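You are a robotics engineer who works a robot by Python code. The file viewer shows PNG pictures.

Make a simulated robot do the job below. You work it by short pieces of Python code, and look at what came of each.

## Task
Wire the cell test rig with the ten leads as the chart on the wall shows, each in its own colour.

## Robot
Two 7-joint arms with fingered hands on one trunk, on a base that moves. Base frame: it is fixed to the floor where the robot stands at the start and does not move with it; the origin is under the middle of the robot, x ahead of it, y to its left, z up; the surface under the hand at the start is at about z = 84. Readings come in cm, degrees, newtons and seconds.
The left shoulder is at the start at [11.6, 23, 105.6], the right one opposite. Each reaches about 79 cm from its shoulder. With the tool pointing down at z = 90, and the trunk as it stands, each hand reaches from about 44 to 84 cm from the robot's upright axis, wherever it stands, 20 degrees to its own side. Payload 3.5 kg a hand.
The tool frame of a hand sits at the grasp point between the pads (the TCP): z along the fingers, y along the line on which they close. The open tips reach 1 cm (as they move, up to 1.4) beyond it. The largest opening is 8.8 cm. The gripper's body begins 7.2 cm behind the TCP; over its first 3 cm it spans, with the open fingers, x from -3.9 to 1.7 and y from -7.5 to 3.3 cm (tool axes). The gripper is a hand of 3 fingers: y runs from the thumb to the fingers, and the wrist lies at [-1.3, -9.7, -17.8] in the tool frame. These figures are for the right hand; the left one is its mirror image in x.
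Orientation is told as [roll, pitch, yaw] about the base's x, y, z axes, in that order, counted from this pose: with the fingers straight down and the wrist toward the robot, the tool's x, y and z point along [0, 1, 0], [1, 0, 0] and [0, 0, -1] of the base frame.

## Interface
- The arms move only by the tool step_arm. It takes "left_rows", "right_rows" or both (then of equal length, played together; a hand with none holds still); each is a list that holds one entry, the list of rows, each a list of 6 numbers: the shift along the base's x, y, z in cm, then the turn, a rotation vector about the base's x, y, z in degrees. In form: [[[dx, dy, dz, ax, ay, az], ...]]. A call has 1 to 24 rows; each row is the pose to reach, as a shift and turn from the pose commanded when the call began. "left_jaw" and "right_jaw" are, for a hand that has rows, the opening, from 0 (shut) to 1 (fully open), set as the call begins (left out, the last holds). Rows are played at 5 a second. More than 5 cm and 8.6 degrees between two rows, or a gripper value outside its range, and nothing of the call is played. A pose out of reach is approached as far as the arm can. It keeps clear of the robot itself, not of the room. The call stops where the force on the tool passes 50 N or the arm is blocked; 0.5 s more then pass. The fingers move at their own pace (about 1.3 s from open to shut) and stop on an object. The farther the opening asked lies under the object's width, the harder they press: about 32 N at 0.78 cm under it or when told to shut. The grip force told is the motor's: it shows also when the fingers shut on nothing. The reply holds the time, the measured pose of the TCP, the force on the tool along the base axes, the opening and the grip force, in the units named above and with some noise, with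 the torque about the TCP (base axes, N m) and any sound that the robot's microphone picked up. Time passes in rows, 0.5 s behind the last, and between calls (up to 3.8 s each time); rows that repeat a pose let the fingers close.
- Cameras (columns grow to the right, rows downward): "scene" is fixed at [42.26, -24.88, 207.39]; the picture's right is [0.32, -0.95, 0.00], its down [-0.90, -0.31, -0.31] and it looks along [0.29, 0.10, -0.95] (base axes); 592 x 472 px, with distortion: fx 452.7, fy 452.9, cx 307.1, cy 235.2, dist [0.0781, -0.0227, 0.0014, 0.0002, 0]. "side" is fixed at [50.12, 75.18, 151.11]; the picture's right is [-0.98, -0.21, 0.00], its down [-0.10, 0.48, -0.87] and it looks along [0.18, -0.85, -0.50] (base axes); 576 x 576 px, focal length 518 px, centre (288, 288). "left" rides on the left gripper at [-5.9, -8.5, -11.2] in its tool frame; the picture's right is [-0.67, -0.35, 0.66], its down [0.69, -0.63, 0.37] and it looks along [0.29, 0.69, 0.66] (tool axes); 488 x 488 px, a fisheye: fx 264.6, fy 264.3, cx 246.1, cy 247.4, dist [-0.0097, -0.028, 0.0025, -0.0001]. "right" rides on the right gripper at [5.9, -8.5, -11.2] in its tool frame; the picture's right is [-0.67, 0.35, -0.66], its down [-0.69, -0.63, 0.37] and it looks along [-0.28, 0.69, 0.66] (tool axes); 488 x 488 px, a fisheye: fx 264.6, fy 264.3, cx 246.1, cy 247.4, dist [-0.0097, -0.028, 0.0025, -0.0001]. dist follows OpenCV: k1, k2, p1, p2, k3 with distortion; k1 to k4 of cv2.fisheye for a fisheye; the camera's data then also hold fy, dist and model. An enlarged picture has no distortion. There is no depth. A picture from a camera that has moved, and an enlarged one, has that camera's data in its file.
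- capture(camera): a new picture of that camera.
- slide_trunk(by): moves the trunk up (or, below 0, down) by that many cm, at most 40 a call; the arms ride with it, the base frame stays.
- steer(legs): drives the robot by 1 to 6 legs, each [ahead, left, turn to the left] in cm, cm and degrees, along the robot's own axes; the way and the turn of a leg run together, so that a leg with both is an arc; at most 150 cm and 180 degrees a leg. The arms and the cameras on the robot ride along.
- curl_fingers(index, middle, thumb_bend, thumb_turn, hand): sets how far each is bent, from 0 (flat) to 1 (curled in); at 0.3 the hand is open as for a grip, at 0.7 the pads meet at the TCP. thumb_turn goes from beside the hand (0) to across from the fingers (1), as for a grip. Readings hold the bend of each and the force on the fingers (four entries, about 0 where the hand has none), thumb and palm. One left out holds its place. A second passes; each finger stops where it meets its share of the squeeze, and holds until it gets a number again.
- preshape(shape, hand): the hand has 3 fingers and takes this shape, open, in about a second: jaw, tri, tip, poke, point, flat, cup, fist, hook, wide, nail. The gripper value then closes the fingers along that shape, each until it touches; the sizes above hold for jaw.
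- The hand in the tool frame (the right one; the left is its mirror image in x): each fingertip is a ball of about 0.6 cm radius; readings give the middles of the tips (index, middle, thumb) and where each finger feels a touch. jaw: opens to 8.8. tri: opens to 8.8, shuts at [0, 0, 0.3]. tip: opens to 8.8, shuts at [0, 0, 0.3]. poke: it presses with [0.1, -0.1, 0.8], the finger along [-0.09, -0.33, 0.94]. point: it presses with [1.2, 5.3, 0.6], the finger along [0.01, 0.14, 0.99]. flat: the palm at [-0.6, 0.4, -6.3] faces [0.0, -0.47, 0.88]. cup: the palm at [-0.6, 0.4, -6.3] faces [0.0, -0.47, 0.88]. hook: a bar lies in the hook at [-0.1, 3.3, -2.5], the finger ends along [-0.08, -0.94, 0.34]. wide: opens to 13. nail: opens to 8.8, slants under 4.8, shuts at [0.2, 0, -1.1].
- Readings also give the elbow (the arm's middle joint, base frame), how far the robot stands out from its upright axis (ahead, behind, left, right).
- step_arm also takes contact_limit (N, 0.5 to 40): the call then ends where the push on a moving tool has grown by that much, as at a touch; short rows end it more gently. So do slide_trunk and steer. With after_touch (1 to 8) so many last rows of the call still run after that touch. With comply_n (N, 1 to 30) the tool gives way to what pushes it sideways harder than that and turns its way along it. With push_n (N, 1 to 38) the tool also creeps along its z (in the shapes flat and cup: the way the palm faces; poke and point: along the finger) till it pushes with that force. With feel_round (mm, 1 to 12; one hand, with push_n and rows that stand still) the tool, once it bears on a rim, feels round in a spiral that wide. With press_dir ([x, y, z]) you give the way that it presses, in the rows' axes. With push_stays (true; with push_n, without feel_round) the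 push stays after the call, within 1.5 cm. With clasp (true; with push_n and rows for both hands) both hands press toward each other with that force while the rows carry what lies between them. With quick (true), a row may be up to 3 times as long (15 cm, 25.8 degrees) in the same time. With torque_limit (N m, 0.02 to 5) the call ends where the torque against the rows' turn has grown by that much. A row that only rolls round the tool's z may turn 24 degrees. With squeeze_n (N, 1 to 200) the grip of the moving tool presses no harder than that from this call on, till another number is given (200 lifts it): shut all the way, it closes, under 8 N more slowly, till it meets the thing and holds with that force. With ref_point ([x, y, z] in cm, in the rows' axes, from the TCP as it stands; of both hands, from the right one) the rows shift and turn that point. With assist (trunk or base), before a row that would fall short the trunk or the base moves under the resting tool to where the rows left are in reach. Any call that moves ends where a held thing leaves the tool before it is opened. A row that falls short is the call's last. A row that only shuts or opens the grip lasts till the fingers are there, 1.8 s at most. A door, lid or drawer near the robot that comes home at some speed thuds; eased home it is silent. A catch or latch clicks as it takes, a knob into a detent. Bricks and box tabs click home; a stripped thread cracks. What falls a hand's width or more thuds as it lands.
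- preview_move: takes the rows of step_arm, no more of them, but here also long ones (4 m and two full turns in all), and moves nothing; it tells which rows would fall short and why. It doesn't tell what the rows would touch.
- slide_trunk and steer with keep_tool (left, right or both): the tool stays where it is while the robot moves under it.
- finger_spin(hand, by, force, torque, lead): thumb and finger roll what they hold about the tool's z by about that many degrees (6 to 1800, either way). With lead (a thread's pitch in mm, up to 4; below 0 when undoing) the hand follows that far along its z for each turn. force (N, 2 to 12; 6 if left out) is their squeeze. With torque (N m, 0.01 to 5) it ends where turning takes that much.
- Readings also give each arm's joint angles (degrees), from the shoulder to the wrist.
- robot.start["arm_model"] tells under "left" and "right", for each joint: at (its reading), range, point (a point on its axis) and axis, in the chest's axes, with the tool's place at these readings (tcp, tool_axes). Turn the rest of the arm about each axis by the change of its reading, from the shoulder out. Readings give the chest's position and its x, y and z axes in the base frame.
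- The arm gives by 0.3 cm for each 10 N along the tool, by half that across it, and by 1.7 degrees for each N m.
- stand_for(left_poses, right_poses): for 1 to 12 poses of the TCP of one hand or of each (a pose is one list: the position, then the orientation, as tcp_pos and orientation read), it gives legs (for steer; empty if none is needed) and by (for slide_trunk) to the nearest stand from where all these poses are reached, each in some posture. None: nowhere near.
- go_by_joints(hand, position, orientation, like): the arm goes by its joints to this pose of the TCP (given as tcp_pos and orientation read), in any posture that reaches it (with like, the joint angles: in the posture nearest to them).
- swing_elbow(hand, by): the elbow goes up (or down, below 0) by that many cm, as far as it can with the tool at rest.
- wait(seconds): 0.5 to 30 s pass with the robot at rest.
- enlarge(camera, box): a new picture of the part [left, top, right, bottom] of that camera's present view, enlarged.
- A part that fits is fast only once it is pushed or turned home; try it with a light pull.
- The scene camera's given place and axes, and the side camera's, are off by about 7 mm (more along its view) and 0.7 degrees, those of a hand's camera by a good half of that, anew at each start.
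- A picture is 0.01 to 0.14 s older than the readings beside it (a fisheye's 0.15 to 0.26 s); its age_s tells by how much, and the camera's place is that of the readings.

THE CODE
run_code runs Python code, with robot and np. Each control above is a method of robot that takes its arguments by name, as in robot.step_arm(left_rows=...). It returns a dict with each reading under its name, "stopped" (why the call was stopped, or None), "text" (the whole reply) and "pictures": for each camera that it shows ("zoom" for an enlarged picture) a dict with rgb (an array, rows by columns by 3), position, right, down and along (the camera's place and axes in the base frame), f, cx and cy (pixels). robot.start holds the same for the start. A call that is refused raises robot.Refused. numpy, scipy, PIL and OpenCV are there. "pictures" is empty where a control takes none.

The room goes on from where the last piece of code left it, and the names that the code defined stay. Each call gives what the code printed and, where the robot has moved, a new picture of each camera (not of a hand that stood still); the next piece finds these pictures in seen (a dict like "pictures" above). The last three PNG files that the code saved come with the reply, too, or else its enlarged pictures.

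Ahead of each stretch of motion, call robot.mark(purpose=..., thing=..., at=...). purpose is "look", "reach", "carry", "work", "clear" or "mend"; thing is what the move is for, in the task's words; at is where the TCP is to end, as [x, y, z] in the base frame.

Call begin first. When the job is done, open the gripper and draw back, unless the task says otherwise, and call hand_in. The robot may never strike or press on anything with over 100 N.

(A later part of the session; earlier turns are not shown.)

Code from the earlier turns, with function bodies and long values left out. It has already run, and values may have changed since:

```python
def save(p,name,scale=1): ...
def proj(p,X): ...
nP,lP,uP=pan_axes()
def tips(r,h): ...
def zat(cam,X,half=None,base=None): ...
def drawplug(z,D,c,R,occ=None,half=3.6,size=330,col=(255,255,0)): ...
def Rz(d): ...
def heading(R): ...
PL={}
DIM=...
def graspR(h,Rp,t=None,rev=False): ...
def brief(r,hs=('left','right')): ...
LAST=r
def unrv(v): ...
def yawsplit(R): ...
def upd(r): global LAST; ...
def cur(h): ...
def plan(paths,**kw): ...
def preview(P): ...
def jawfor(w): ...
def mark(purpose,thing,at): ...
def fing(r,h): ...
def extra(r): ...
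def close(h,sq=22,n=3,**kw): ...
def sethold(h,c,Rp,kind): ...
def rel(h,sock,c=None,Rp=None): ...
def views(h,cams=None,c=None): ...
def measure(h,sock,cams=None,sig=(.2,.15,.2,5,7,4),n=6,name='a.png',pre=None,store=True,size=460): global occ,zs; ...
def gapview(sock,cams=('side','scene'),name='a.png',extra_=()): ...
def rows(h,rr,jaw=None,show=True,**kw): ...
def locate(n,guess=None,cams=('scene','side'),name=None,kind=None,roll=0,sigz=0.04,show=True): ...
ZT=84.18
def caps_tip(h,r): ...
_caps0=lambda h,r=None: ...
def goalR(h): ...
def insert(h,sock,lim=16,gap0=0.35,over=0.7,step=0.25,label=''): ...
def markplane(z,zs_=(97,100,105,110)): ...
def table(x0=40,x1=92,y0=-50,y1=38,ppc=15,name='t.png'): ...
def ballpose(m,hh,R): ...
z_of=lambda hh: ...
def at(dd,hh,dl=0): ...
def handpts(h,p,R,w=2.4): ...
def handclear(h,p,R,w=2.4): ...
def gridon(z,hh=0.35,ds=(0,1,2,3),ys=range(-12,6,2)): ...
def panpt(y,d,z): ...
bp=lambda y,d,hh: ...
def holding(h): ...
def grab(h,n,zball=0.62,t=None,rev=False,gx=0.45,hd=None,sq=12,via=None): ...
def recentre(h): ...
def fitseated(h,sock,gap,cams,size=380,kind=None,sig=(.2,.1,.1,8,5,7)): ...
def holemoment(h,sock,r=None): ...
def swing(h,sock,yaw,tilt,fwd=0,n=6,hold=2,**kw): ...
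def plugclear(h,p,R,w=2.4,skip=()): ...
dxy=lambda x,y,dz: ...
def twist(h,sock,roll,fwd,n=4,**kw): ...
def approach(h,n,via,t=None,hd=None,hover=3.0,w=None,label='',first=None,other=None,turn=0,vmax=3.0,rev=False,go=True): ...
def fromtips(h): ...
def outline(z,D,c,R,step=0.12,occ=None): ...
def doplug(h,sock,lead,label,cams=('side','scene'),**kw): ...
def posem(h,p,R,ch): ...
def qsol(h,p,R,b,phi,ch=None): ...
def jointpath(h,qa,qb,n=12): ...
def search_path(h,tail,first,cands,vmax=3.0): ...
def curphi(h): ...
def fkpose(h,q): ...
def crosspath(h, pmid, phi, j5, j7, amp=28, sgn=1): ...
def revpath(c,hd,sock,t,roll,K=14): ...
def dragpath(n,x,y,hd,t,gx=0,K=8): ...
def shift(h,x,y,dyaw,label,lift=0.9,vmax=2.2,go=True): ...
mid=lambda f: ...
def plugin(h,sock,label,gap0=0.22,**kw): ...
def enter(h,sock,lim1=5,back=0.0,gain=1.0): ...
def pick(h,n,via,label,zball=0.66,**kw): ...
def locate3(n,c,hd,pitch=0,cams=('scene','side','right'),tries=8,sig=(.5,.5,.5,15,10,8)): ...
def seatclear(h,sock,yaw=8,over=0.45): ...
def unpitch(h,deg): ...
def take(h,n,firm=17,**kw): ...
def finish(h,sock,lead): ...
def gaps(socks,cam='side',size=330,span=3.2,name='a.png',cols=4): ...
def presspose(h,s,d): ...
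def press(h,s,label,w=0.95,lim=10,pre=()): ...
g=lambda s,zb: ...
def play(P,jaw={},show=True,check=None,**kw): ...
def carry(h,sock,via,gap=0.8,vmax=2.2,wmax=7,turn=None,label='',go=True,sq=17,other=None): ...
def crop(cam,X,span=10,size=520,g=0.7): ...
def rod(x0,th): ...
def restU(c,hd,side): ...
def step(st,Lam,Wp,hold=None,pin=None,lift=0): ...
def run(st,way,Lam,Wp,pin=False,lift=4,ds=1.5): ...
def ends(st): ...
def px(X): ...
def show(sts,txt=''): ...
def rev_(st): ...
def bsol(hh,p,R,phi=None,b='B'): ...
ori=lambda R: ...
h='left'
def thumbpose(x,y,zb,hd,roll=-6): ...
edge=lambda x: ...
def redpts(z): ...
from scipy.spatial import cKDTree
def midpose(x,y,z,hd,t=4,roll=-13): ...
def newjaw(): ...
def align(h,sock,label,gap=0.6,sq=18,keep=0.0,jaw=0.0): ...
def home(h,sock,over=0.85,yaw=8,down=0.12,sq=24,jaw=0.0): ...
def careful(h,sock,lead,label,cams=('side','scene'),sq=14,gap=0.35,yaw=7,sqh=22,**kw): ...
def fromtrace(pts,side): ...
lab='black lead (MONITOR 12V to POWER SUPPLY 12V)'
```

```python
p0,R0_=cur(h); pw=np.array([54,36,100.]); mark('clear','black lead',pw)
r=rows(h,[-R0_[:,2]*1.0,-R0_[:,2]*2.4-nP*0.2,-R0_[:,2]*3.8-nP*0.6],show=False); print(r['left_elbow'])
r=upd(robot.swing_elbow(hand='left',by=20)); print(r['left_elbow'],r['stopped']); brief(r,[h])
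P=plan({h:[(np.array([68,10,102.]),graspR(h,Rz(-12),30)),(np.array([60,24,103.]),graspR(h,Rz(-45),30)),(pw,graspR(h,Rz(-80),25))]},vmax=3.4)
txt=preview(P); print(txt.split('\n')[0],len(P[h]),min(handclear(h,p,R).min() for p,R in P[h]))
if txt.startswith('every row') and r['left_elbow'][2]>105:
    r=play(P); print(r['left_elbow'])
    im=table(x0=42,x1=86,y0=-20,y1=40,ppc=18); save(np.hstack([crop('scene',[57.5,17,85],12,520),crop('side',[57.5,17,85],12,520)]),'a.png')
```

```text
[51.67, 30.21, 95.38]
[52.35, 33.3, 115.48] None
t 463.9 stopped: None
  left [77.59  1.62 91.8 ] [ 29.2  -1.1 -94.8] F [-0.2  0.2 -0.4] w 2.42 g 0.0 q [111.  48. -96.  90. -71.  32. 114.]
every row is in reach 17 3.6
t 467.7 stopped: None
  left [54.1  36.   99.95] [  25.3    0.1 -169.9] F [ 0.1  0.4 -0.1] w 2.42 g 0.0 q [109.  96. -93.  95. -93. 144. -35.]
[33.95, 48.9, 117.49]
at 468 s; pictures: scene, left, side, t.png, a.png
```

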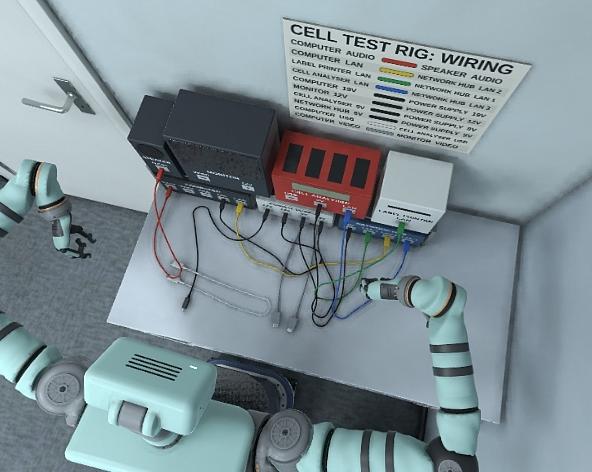

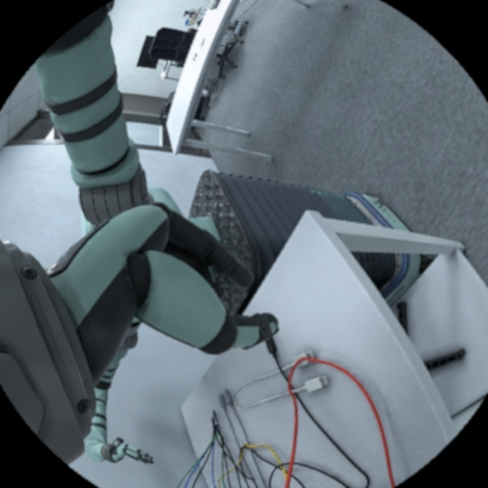

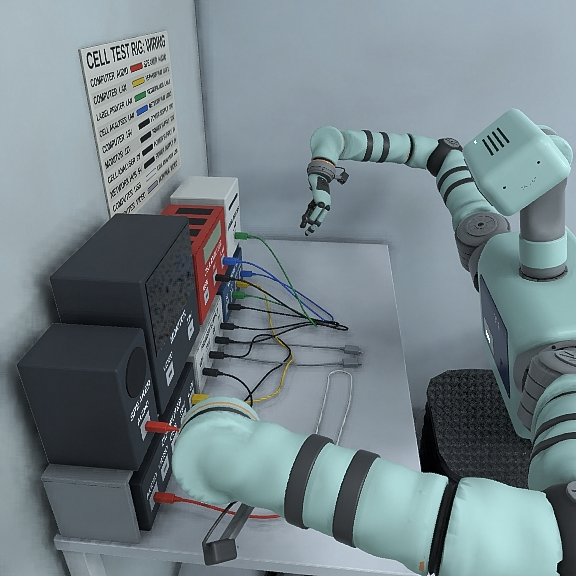

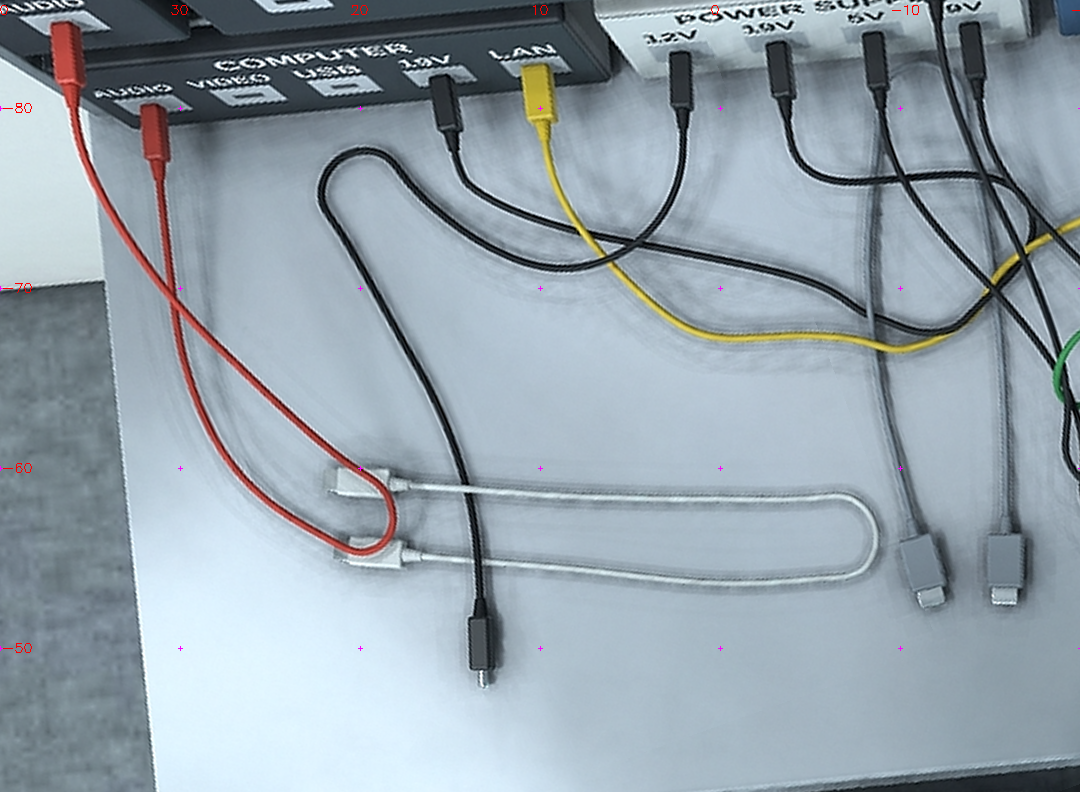

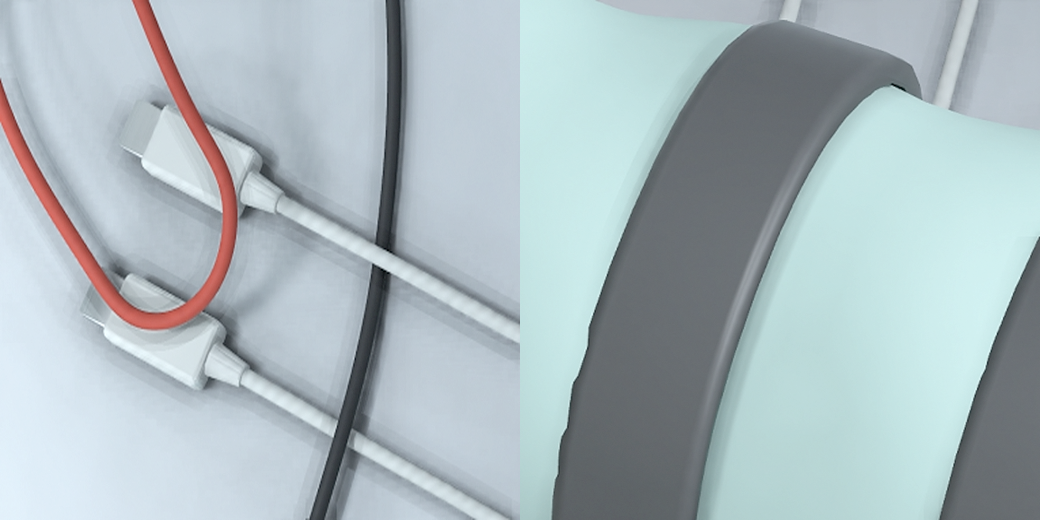

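```python
zl=zat('left',np.array([58,19,87.]),half=70); zs_=zat('scene',np.array([58,19,87.]))
tl,ts=cKDTree(redpts(zl)),cKDTree(redpts(zs_))
G=np.stack(np.meshgrid(np.arange(53,64,.12),np.arange(14,24,.12),np.arange(84.3,94,.12),indexing='ij'),-1).reshape(-1,3)
ok=(tl.query(proj(zl,G))[0]<0.7)&(ts.query(proj(zs_,G))[0]<0.7); Q=G[ok]
for x in np.arange(54,63,1.0):
    q=Q[(Q[:,0]>=x)&(Q[:,0]<x+1)]
    for side in (q[q[:,2]<87],q[q[:,2]>=87]):
        if len(side): print(side.mean(0).round(1),side[:,1:].std(0).round(1),len(side),end=' | ')
    print()
a=locate('white1',guess=(59.2,19.85,88),cams=('scene',),sigz=0.01); b=locate('white2',guess=(55.25,19.1,86),cams=('scene',),sigz=0.01)
D=DIM['usb']; save(np.hstack([a,b,drawplug(zl,D,*PL['white1'],size=330,half=4.5),drawplug(zl,D,*PL['white2'],size=330,half=4.5)]),'b.png')
```

```text
[55.5 20.1 85.4] [0.9 0.6] 846 | [55.9 21.  87.4] [0.2 0.2] 78 | 
[56.5 21.4 85.3] [2.1 0.6] 402 | [56.5 21.8 88.6] [0.4 0.5] 158 | 
[57.3 20.9 85.8] [3.1 0.9] 186 | [57.5 22.4 89.9] [1.6 1. ] 119 | 
[58.1 17.6 86.9] [0.1 0.1] 10 | [58.5 20.4 89. ] [2.9 1.9] 191 | 
[59.5 19.2 88.2] [0.8 0.6] 135 | 
[60.5 20.2 88.9] [0.3 0.3] 105 | 
[61.5 21.2 89.9] [0.3 0.3] 112 | 
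[62.5 22.1 90.9] [0.3 0.3] 97 | 
white1 [59.18 19.62 84.63] [-0.67  1.11 85.84] 0.65 d panel [20.75]
white2 [55.27 18.96 84.63] [-1.61  0.94 85.52] 0.66 d panel [24.71]
at 468 s; pictures: b.png
```

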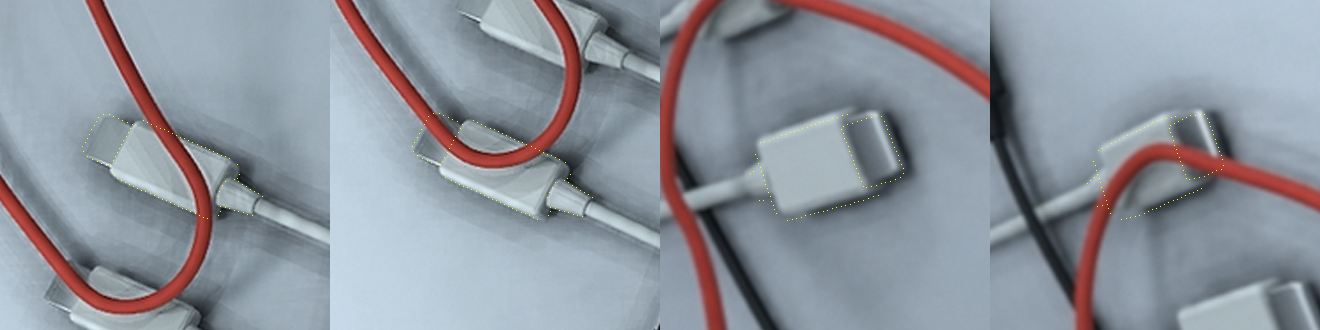

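```python
h='right'; lab='white lead (COMPUTER USB to CELL ANALYSER USB)'
def lowgrasp(h,n,zball=0.57,gx=0.4,roll=2.5,t=30,hd=None):
    c,Rp=PL[n]; hd=heading(Rp) if hd is None else hd; R=graspR(h,Rz(hd)@unrv(np.array([roll*(1 if h=='right' else -1),0,0.])),t); ball=c-Rz(hd)[:,0]*gx; ball[2]=ZT+zball
    return ball-R[:,2]*0.27,R
PL['white1']=(np.array([59.18,19.7,84.63]),Rz(86.5))
pg,Rg=lowgrasp(h,'white1'); a_=Rz(86.5)[:,0]; p0,R0_=cur(h); y0,_=yawsplit(R0_); dy=yawsplit(Rg)[0]-y0; dy=(dy+180)%360-180
wps=[(np.array([63,-14,102.]),Rz(dy*0.4)@R0_),(np.array([59,6,94.]),Rz(dy*0.9)@R0_),(pg-a_*4.6+[0,0,2.2],Rg),(pg-a_*3.8+[0,0,1.0],Rg)]
P=plan({h:wps},vmax=3.2); P[h]+=[P[h][-1]]; txt=preview({h:P[h]+[(pg,Rg)]}); print(txt,len(P[h]),min(handclear(h,p,R).min() for p,R in P[h]),handclear(h,pg,Rg).min())
if txt.startswith('every row'):
    mark('reach',lab,pg); r=play(P,jaw={h:jawfor(2.5)},squeeze_n=12); extra(r); fing(r,h); print(r['right_elbow']); print((tips(r,h)[[0,2]]-PL['white1'][0])@PL['white1'][1])
```

```text
every row is in reach
right fingertips at the last pose, as now bent (base frame): [[57.1, 19.5, 84.7], [59.5, 17.8, 88.7], [61.1, 19.2, 84.6]] 20 6.9 6.3
t 472.5 stopped: None
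  right [59.06 15.32 86.1 ] [-30.2  -2.5 176.6] F [1.1 1.  0.8] w 2.73 g 0.1 q [ 95.  21. -74.  74. -74.  83.  38.]
  tips [[-0.05, 1.82, 0.4], [-0.68, -0.38, -4.03], [-0.05, -1.87, 0.2]] ff [0.1, 0.0, 0.0, 0.0, 0.0, 0.1] M [0.01, -0.01, 0.0] | base z [85.86 89.9  85.87]
[59.82, -20.8, 103.82]
[[-4.14  1.69  1.23]
 [-4.23 -2.01  1.24]]
at 473 s; pictures: scene, right, side
```

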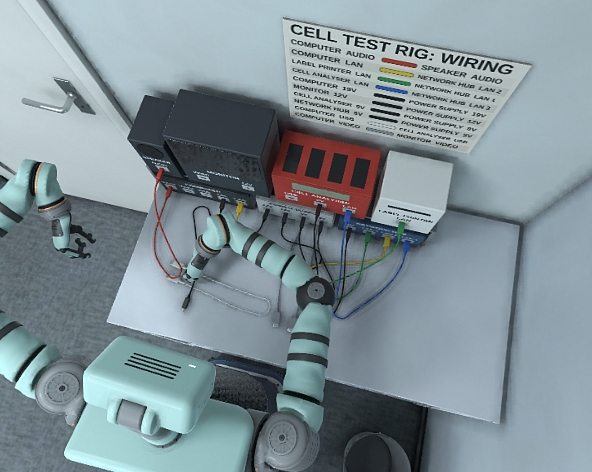

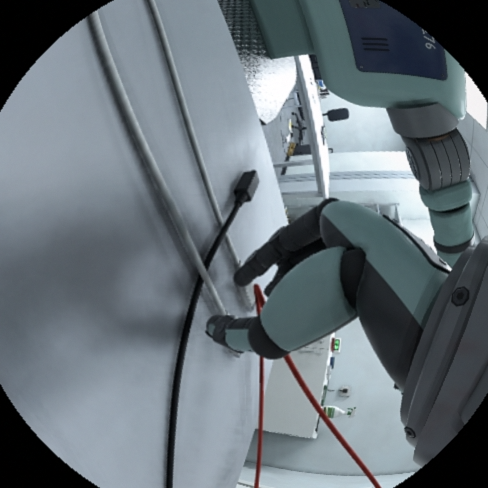

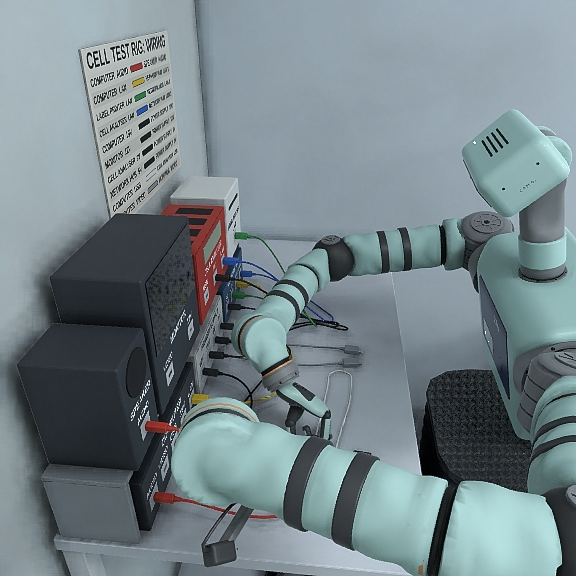

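```python
P=plan({h:[(pg-a_*2.0+[0,0,0.35],Rg),(pg+[0,0,0.03],Rg)]},vmax=0.8); P[h]+=[P[h][-1]]*2
r=play(P,contact_limit=4); fing(r,h); print((tips(r,h)[[0,2]]-PL['white1'][0])@PL['white1'][1])
ims=[drawplug(zat(k,PL['white1'][0],half=None if k=='scene' else 55),DIM['usb'],*PL['white1'],size=440,half=4.0) for k in ('scene','right','left')]; save(np.hstack(ims),'b.png')
```

```text
t 474.7 stopped: stopped in row 7 (right hand): the force on the tool changed by as much as was asked; the commanded pose now lies on the row's line, as far along as the tool got
  right [59.   18.24 85.05] [-30.2  -2.4 176.6] F [0.1 0.  2. ] w 2.49 g 0.0 q [ 96.  15. -75.  66. -74.  83.  36.]
  tips [[-0.05, 1.82, 0.4], [-0.68, -0.38, -4.03], [-0.21, -1.95, 0.27]] ff [0.1, 0.1, 0.1, 0.0, 1.8, 0.0] M [-0.01, -0.05, 0.03] | base z [84.81 88.86 84.84]
[[-1.23  1.92  0.18]
 [-1.15 -1.85  0.21]]
at 475 s; pictures: scene, right, side, b.png
```

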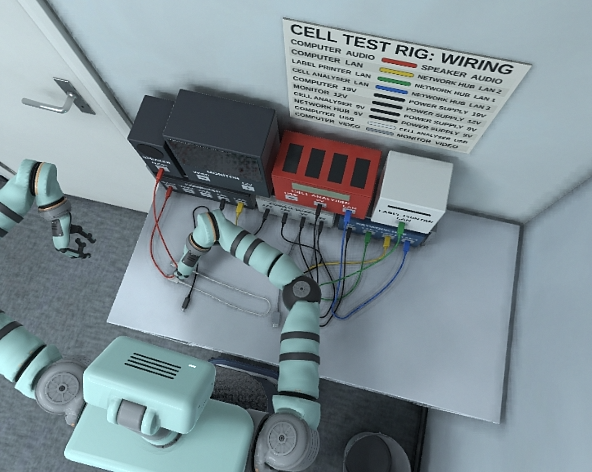

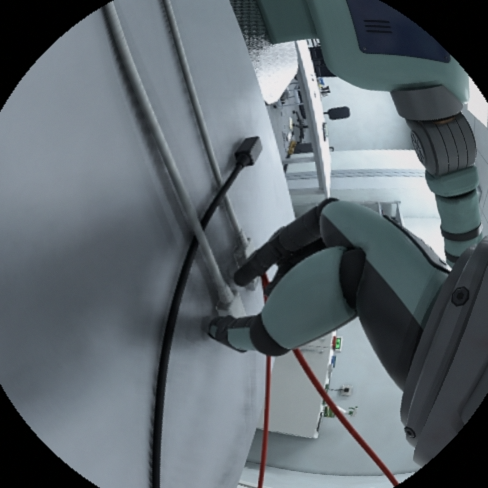

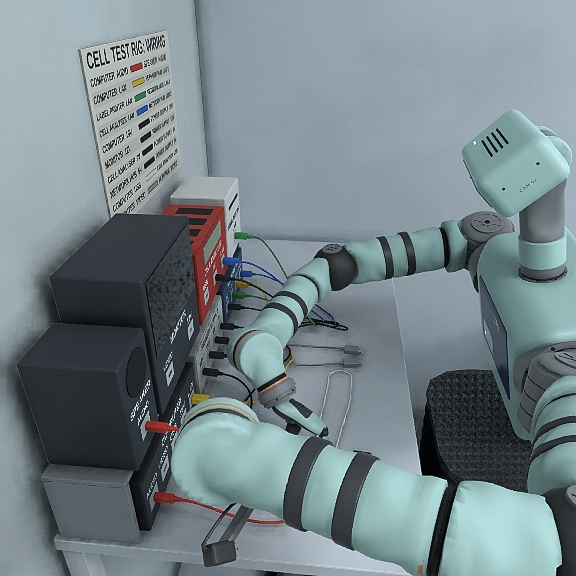

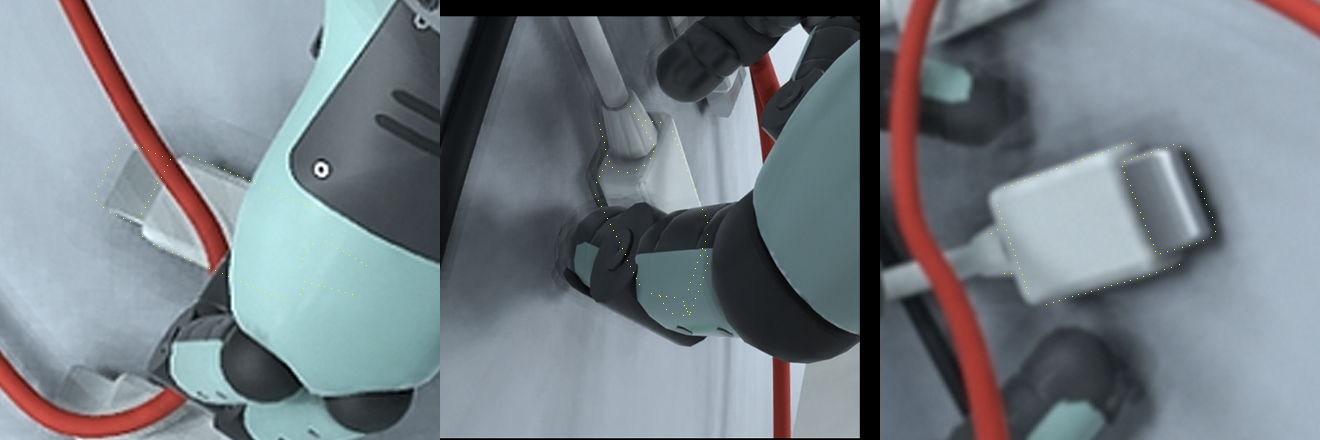

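```python
r=rows(h,[a_*0.3+[0,0,0.1],a_*0.65+[0,0,0.09],a_*0.7+[0,0,0.06]],contact_limit=4); T=(tips(r,h)[[0,2]]-PL['white1'][0])@PL['white1'][1]; print(T)
if not r['stopped']:
    r=close(h,11,n=2); c,Rp=PL['white1']; sethold(h,c-Rp[:,0]*0.08,Rp,'usb')
    if holding(h):
        r=rows(h,[[0,0,0.2],-a_*0.3+[0,0,0.7],-a_*0.3+[0,0,0.7]],jaw=0.0,squeeze_n=15,show=False); extra(r); fromtips(h); holding(h); fing(r,h)
        measure(h,'A_USB',cams=[h,'left','scene'],size=420,sig=(.3,.15,.2,5,8,5),n=6,store=False)
```

```text
t 476.0 stopped: stopped in row 3 (right hand): the force on the tool changed by as much as was asked; the commanded pose now lies on the row's line, as far along as the tool got
  right [58.94 18.83 85.24] [-30.2  -2.4 176.6] F [ 0.3 -0.2  2.7] w 2.54 g 0.1 q [ 97.  14. -75.  65. -74.  84.  35.]
  > stopped in row 3 (right hand): the force on the tool changed by as much as was asked; the commanded pose now lies on the row's line, as far along as the tool got
  F in panel axes [ 0.28 -0.23  2.7 ]
[[-0.64  2.02  0.37]
 [-0.74 -1.67  0.25]]
at 476 s; pictures: scene, right, side
```

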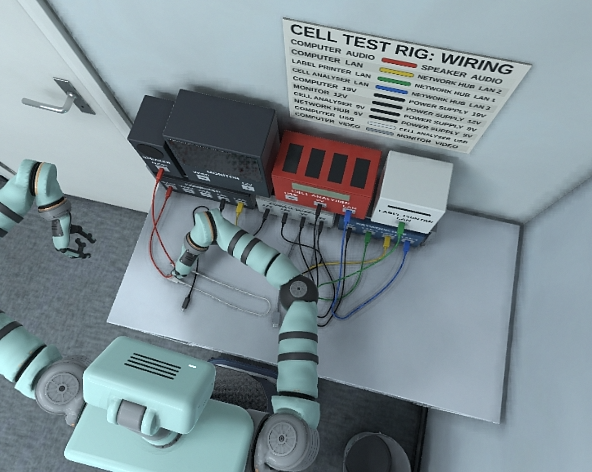

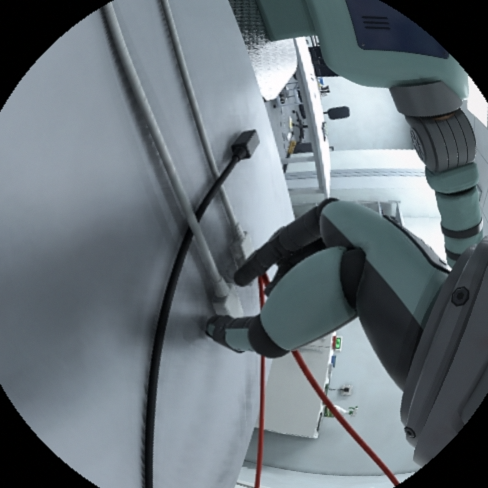

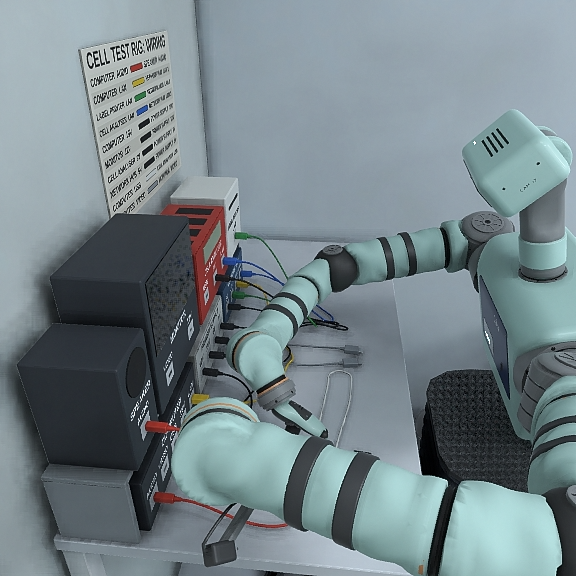

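```python
r=close(h,11,n=2); c,Rp=PL['white1']; sethold(h,c-Rp[:,0]*0.08+[0,0,0.1],Rp,'usb')
if holding(h):
    r=rows(h,[[0,0,0.2],-a_*0.3+[0,0,0.7],-a_*0.3+[0,0,0.7]],jaw=0.0,squeeze_n=15,show=False); extra(r); fromtips(h); holding(h); fing(r,h)
measure(h,'A_USB',cams=[h,'left','scene'],size=420,sig=(.3,.15,.2,5,8,5),n=6,store=False)
```

```text
t 477.3 stopped: None
  right [58.95 18.79 85.01] [-30.   -2.6 176.7] F [-0.9 -0.2 -0.2] w 1.15 g 5.1 q [ 96.  14. -75.  65. -74.  83.  35.]
  tips [[-0.02, 1.15, 0.26], [-0.74, -0.28, -4.28], [0.04, -1.11, 0.19]] ff [7.0, 0.1, 0.0, 0.0, 7.4, 0.0] M [-0.02, -0.04, -0.01] | base z [84.85 89.07 84.78]
  holding: True span 2.26 skew x,z [-0.06  0.07]
  holding: True span 2.35 skew x,z [0.07 0.09]
  tips [[-0.01, 1.25, 0.32], [-0.66, -0.3, -4.94], [-0.08, -1.1, 0.23]] ff [6.8, 0.1, 0.1, 0.1, 6.8, 0.0] M [-0.01, -0.02, 0.0] | base z [85.63 90.45 85.64]
   fits [(np.float64(0.64), [0.0, 0.21, -0.24, -0.15, -0.01, 0.97]), (np.float64(0.56), [-0.01, 0.22, -0.18, -0.38, -2.84, 0.49]), (np.float64(0.48), [-0.02, 0.22, -0.12, 0.55, -5.42, 0.56])]
  tip to A_USB (in,left,up) [-20.67  29.97 -15.33] plug roll/pitch(down+)/yaw [-0.35  0.4  81.97]
at 478 s; pictures: scene, right, side, a.png
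```

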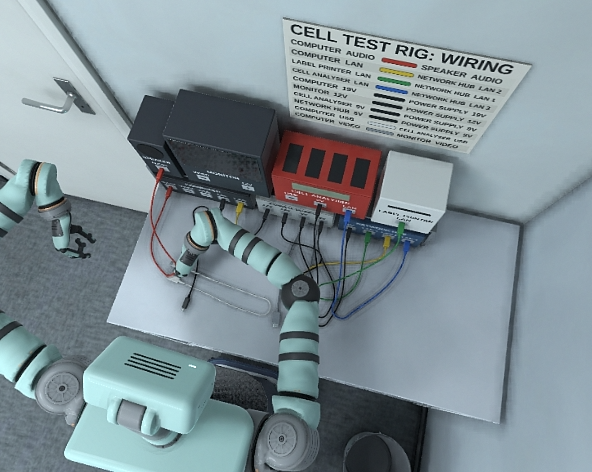

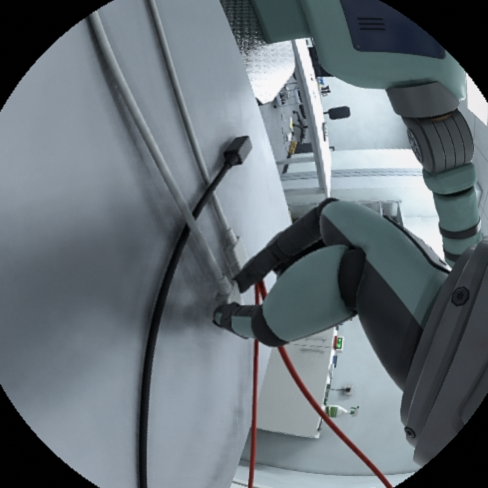

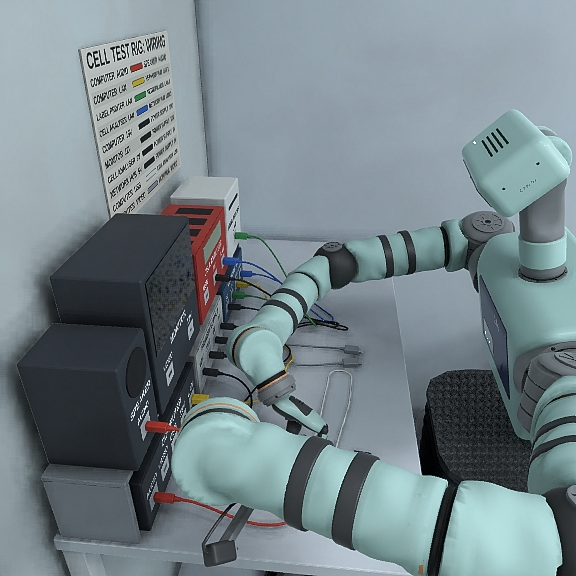

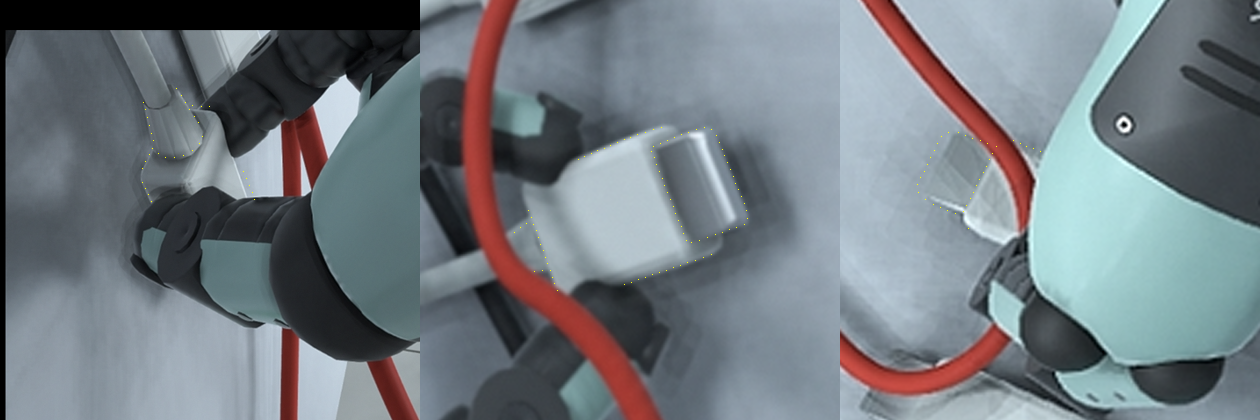

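```python
measure(h,'A_USB',cams=[h,'left','scene'],size=420,sig=(.3,.15,.2,5,8,5),n=4,name='b.png')
if carry(h,'A_USB',via=[((61,15.3,86.6),0.04),((63.8,11.5,91.5),0.2),((70,2,99.5),0.62),((75.5,-5.2,101.6),0.95)],label=lab,sq=15,vmax=1.9):
    fromtips(h); measure(h,'A_USB',cams=[h,'side','scene'],size=420,sig=(.3,.15,.2,4,8,5),n=8); print(seatclear(h,'A_USB'))
```

```text
fits [(np.float64(0.65), [0.0, 0.21, -0.24, -0.22, 0.01, 0.91]), (np.float64(0.65), [0.0, 0.21, -0.24, -0.16, -0.03, 0.94]), (np.float64(0.55), [-0.01, 0.21, -0.18, -0.41, -2.81, 0.58])]
  tip to A_USB (in,left,up) [-20.67  29.97 -15.34] plug roll/pitch(down+)/yaw [-0.42  0.41 81.9 ]
24 every row is in reach hand clear 3.2 plugs 4.2
t 483.1 stopped: None
  right [ 78.08  -6.72 101.19] [-30.3  -2.6  94.7] F [ 0.  -0.5 -0.3] w 1.11 g 6.5 q [101.  67. -69. 100. -93.  54. 124.]
  tips [[0.07, 1.35, 0.27], [-0.73, -0.2, -4.83], [-0.08, -1.1, 0.23]] ff [6.7, 0.1, 0.0, 0.1, 6.7, 0.1] M [0.01, -0.03, -0.01] | base z [100.98 105.71 100.98]
  holding: True span 2.45 skew x,z [0.15 0.04]
   fits [(np.float64(0.64), [-0.05, 0.0, 0.07, 1.99, -2.93, 0.97]), (np.float64(0.64), [-0.05, -0.0, 0.07, 1.98, -2.94, 0.94]), (np.float64(0.64), [-0.05, -0.0, 0.07, 2.0, -2.92, 0.92])]
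  tip to A_USB (in,left,up) [-1.25 -0.07  0.25] plug roll/pitch(down+)/yaw [ 1.88 -3.23  2.01]
[ 3.2  1.9  3.9 10.3]
at 483 s; pictures: scene, right, side, b.png, a.png
```

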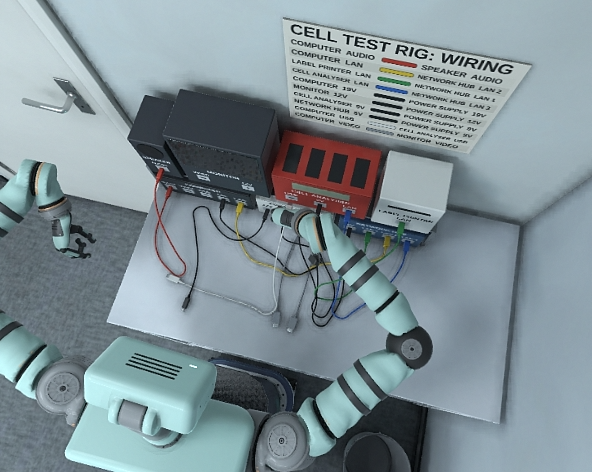

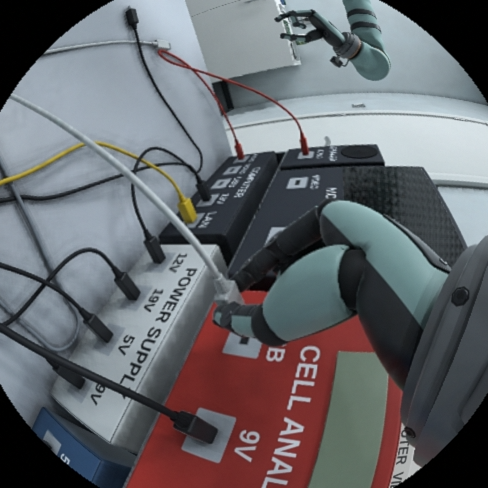

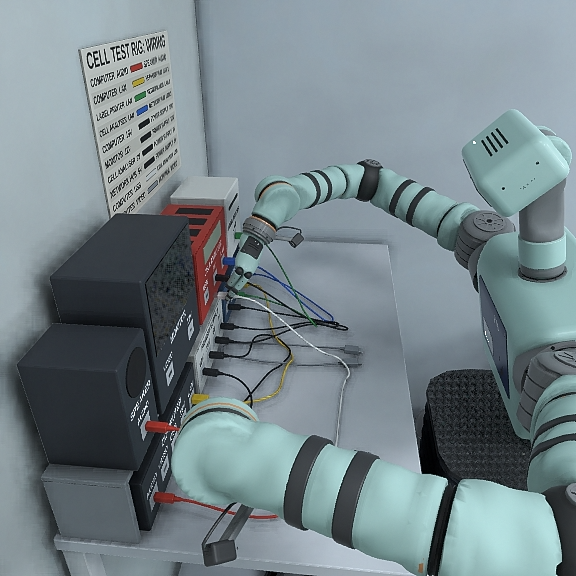

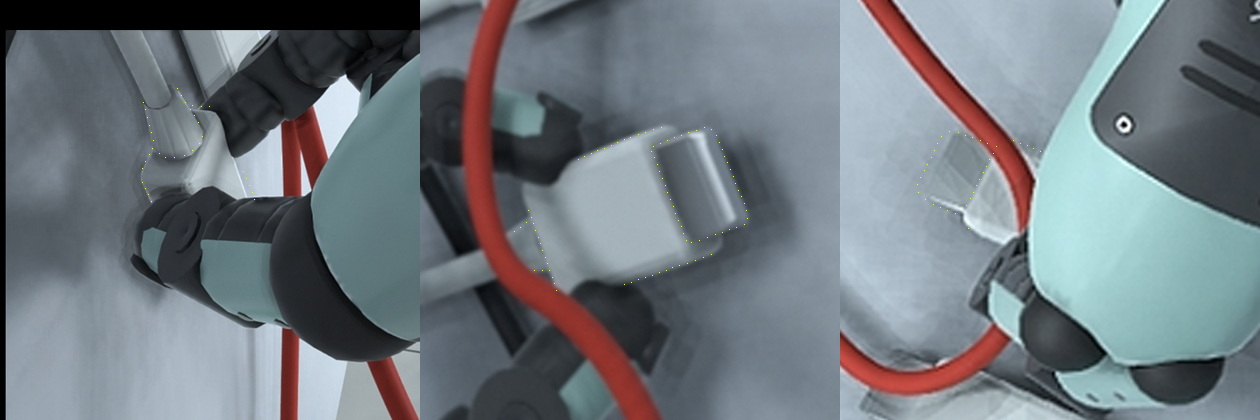

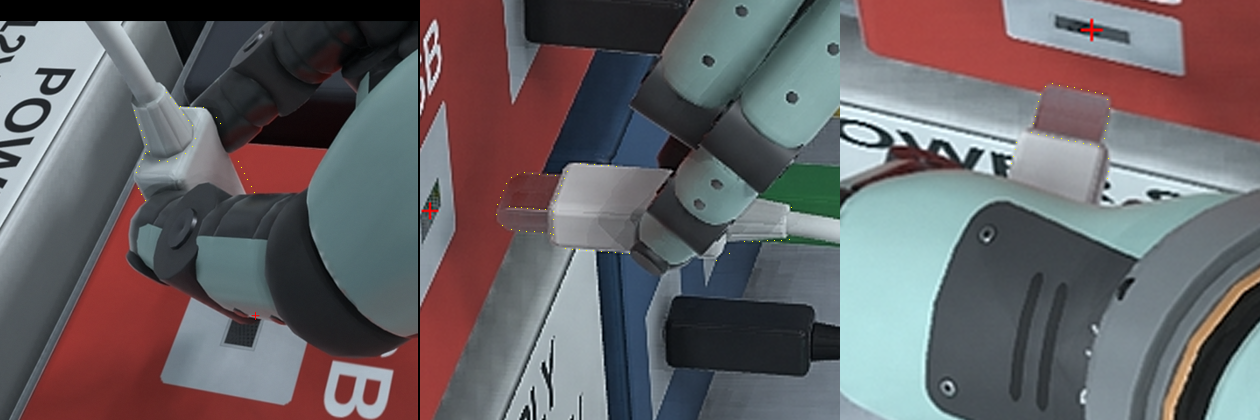

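```python
align(h,'A_USB','white lead into CELL ANALYSER USB',gap=0.35,sq=15,jaw=0.0)
measure(h,'A_USB',cams=[h,'side','scene'],size=420,sig=(.15,.15,.15,2,3,3),n=6,name='b.png'); e=rel(h,'A_USB')
if abs(e[1])<0.3 and abs(e[2])<0.3:
    ent=enter(h,'A_USB',lim1=4,gain=0.9); save(gapview('A_USB',(h,'side','scene')),'a.png')
```

```text
t 484.2 stopped: None
  right [ 79.03  -6.46 100.98] [-27.2  -0.7  92.4] F [ 0.8  0.4 -0.3] w 1.11 g 6.7 q [103.  64. -71.  96. -93.  58. 124.]
  tips [[0.07, 1.35, 0.27], [-0.73, -0.2, -4.83], [-0.08, -1.1, 0.23]] ff [6.8, 0.0, 0.1, 0.1, 6.6, 0.0] M [0.03, -0.04, 0.0] | base z [100.72 105.61 100.8 ]
   fits [(np.float64(0.53), [0.06, 0.04, 0.05, 0.06, -1.58, 2.14]), (np.float64(0.52), [0.05, 0.04, 0.05, -0.22, -1.2, 1.59]), (np.float64(0.52), [0.06, 0.04, 0.05, -0.03, -1.32, 1.62])]
  tip to A_USB (in,left,up) [-0.24  0.08 -0.03] plug roll/pitch(down+)/yaw [ 0.18 -1.62  1.99]
  tip to A_USB (in,left,up) [-0.24  0.08 -0.03] plug roll/pitch(down+)/yaw [ 0.18 -1.62  1.99]
  tip to A_USB (in,left,up) [-0.24  0.08 -0.03] plug roll/pitch(down+)/yaw [ 0.18 -1.62  1.99]
  tip to A_USB (in,left,up) [ 0.44  0.16 -0.  ] plug roll/pitch(down+)/yaw [ 0.18 -1.62  1.99]
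  entry F [-1.7   0.07  0.8 ] None
at 486 s; pictures: scene, right, side, b.png, a.png
```

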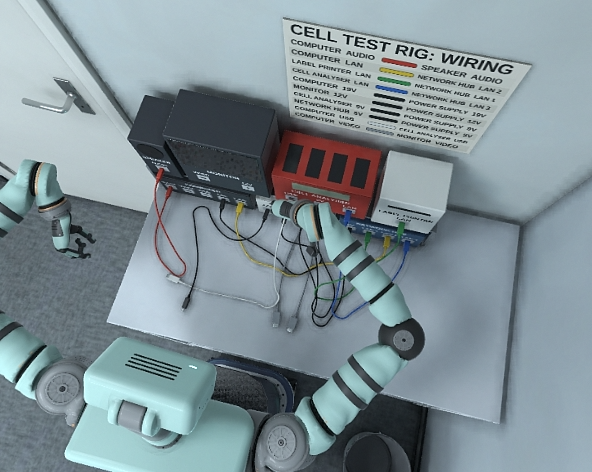

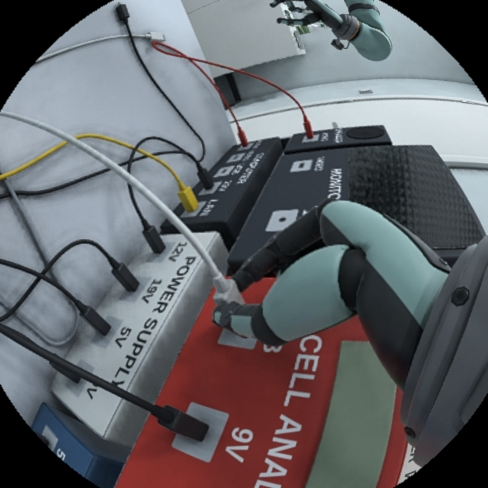

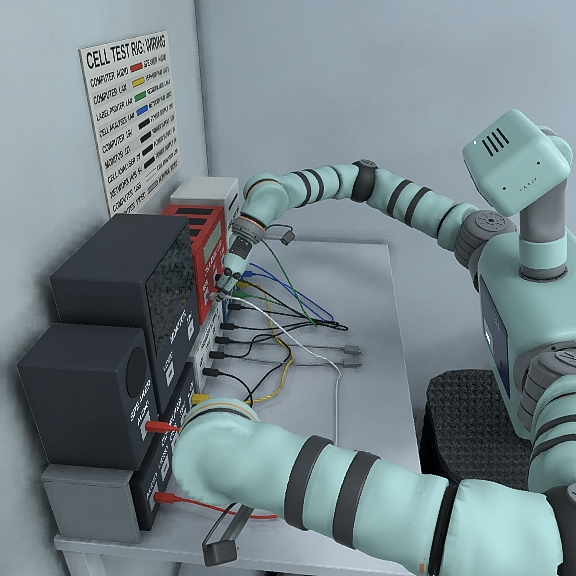

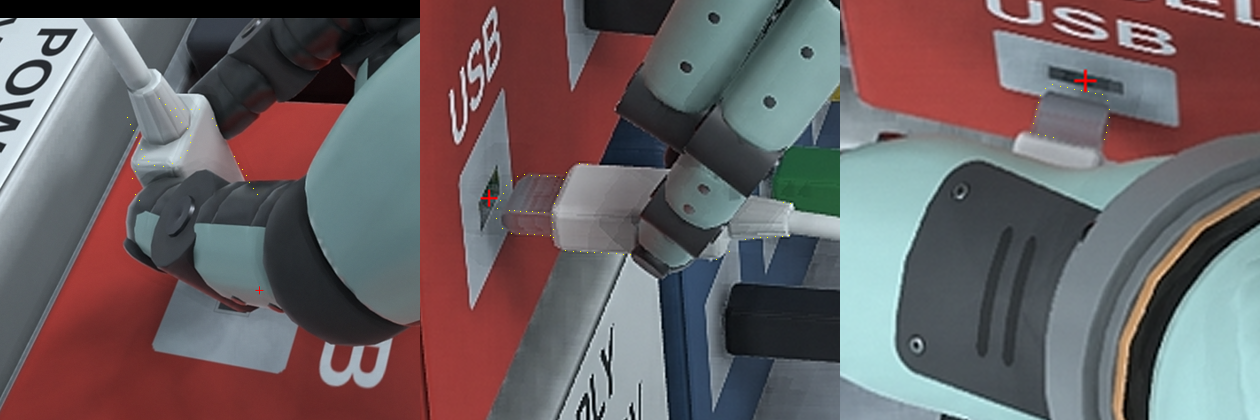

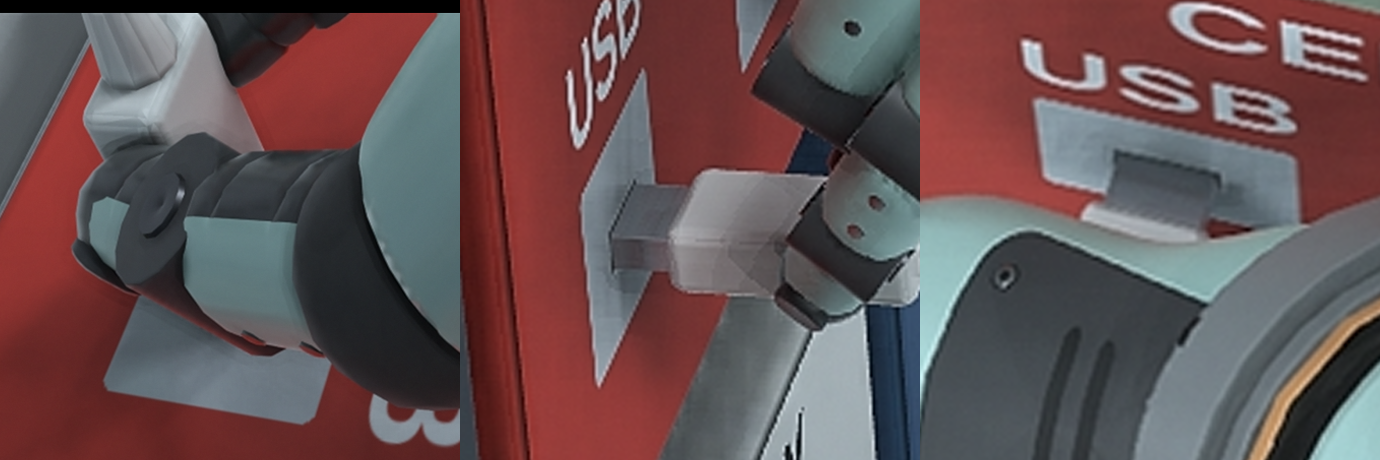

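```python
ok=home(h,'A_USB',over=0.95,yaw=8,down=0.08,sq=24,jaw=0.01); print('SNAP' if ok else 'no snap')
save(gapview('A_USB',(h,'side','scene')),'a.png')
if ok:
    finish(h,'A_USB','white'); im=table(x0=42,x1=86,y0=-20,y1=40,ppc=18)
```

```text
tip to A_USB (in,left,up) [ 0.44  0.16 -0.  ] plug roll/pitch(down+)/yaw [ 0.18 -1.62  1.99]
t 488.3 stopped: None
  right [ 80.73  -6.24 101.31] [-26.6  -0.9 100.7] F [-16.9  -1.1   1. ] w 0.91 g 23.5 q [101.  60. -69.  85. -84.  64. 103.]
  > heard: snap
  F in panel axes [-16.93   0.59   1.  ]
  tips [[-0.02, 1.23, 0.24], [-0.73, -0.2, -4.83], [0.27, -0.86, 0.15]] ff [25.5, 0.0, 0.0, 0.1, 25.1, 0.0] M [0.02, 0.04, 0.04] | base z [101.12 105.95 101.04]
  tip to A_USB (in,left,up) [1.4  0.61 0.26] plug roll/pitch(down+)/yaw [ 0.43 -1.04 10.29]
  moment at hole [ 1.9  -5.67  1.31]
SNAP
  pull [ 0.12 -0.82 -0.2 ] moved [-0.2  -0.35 -0.24]
t 490.8 stopped: None
  right [ 80.54  -6.63 101.06] [-26.9  -0.7 100.4] F [ 0.3  0.2 -0.3] w 2.67 g 0.1 q [101.  61. -69.  88. -85.  63. 106.]
at 491 s; pictures: scene, right, side, a.png, t.png
```

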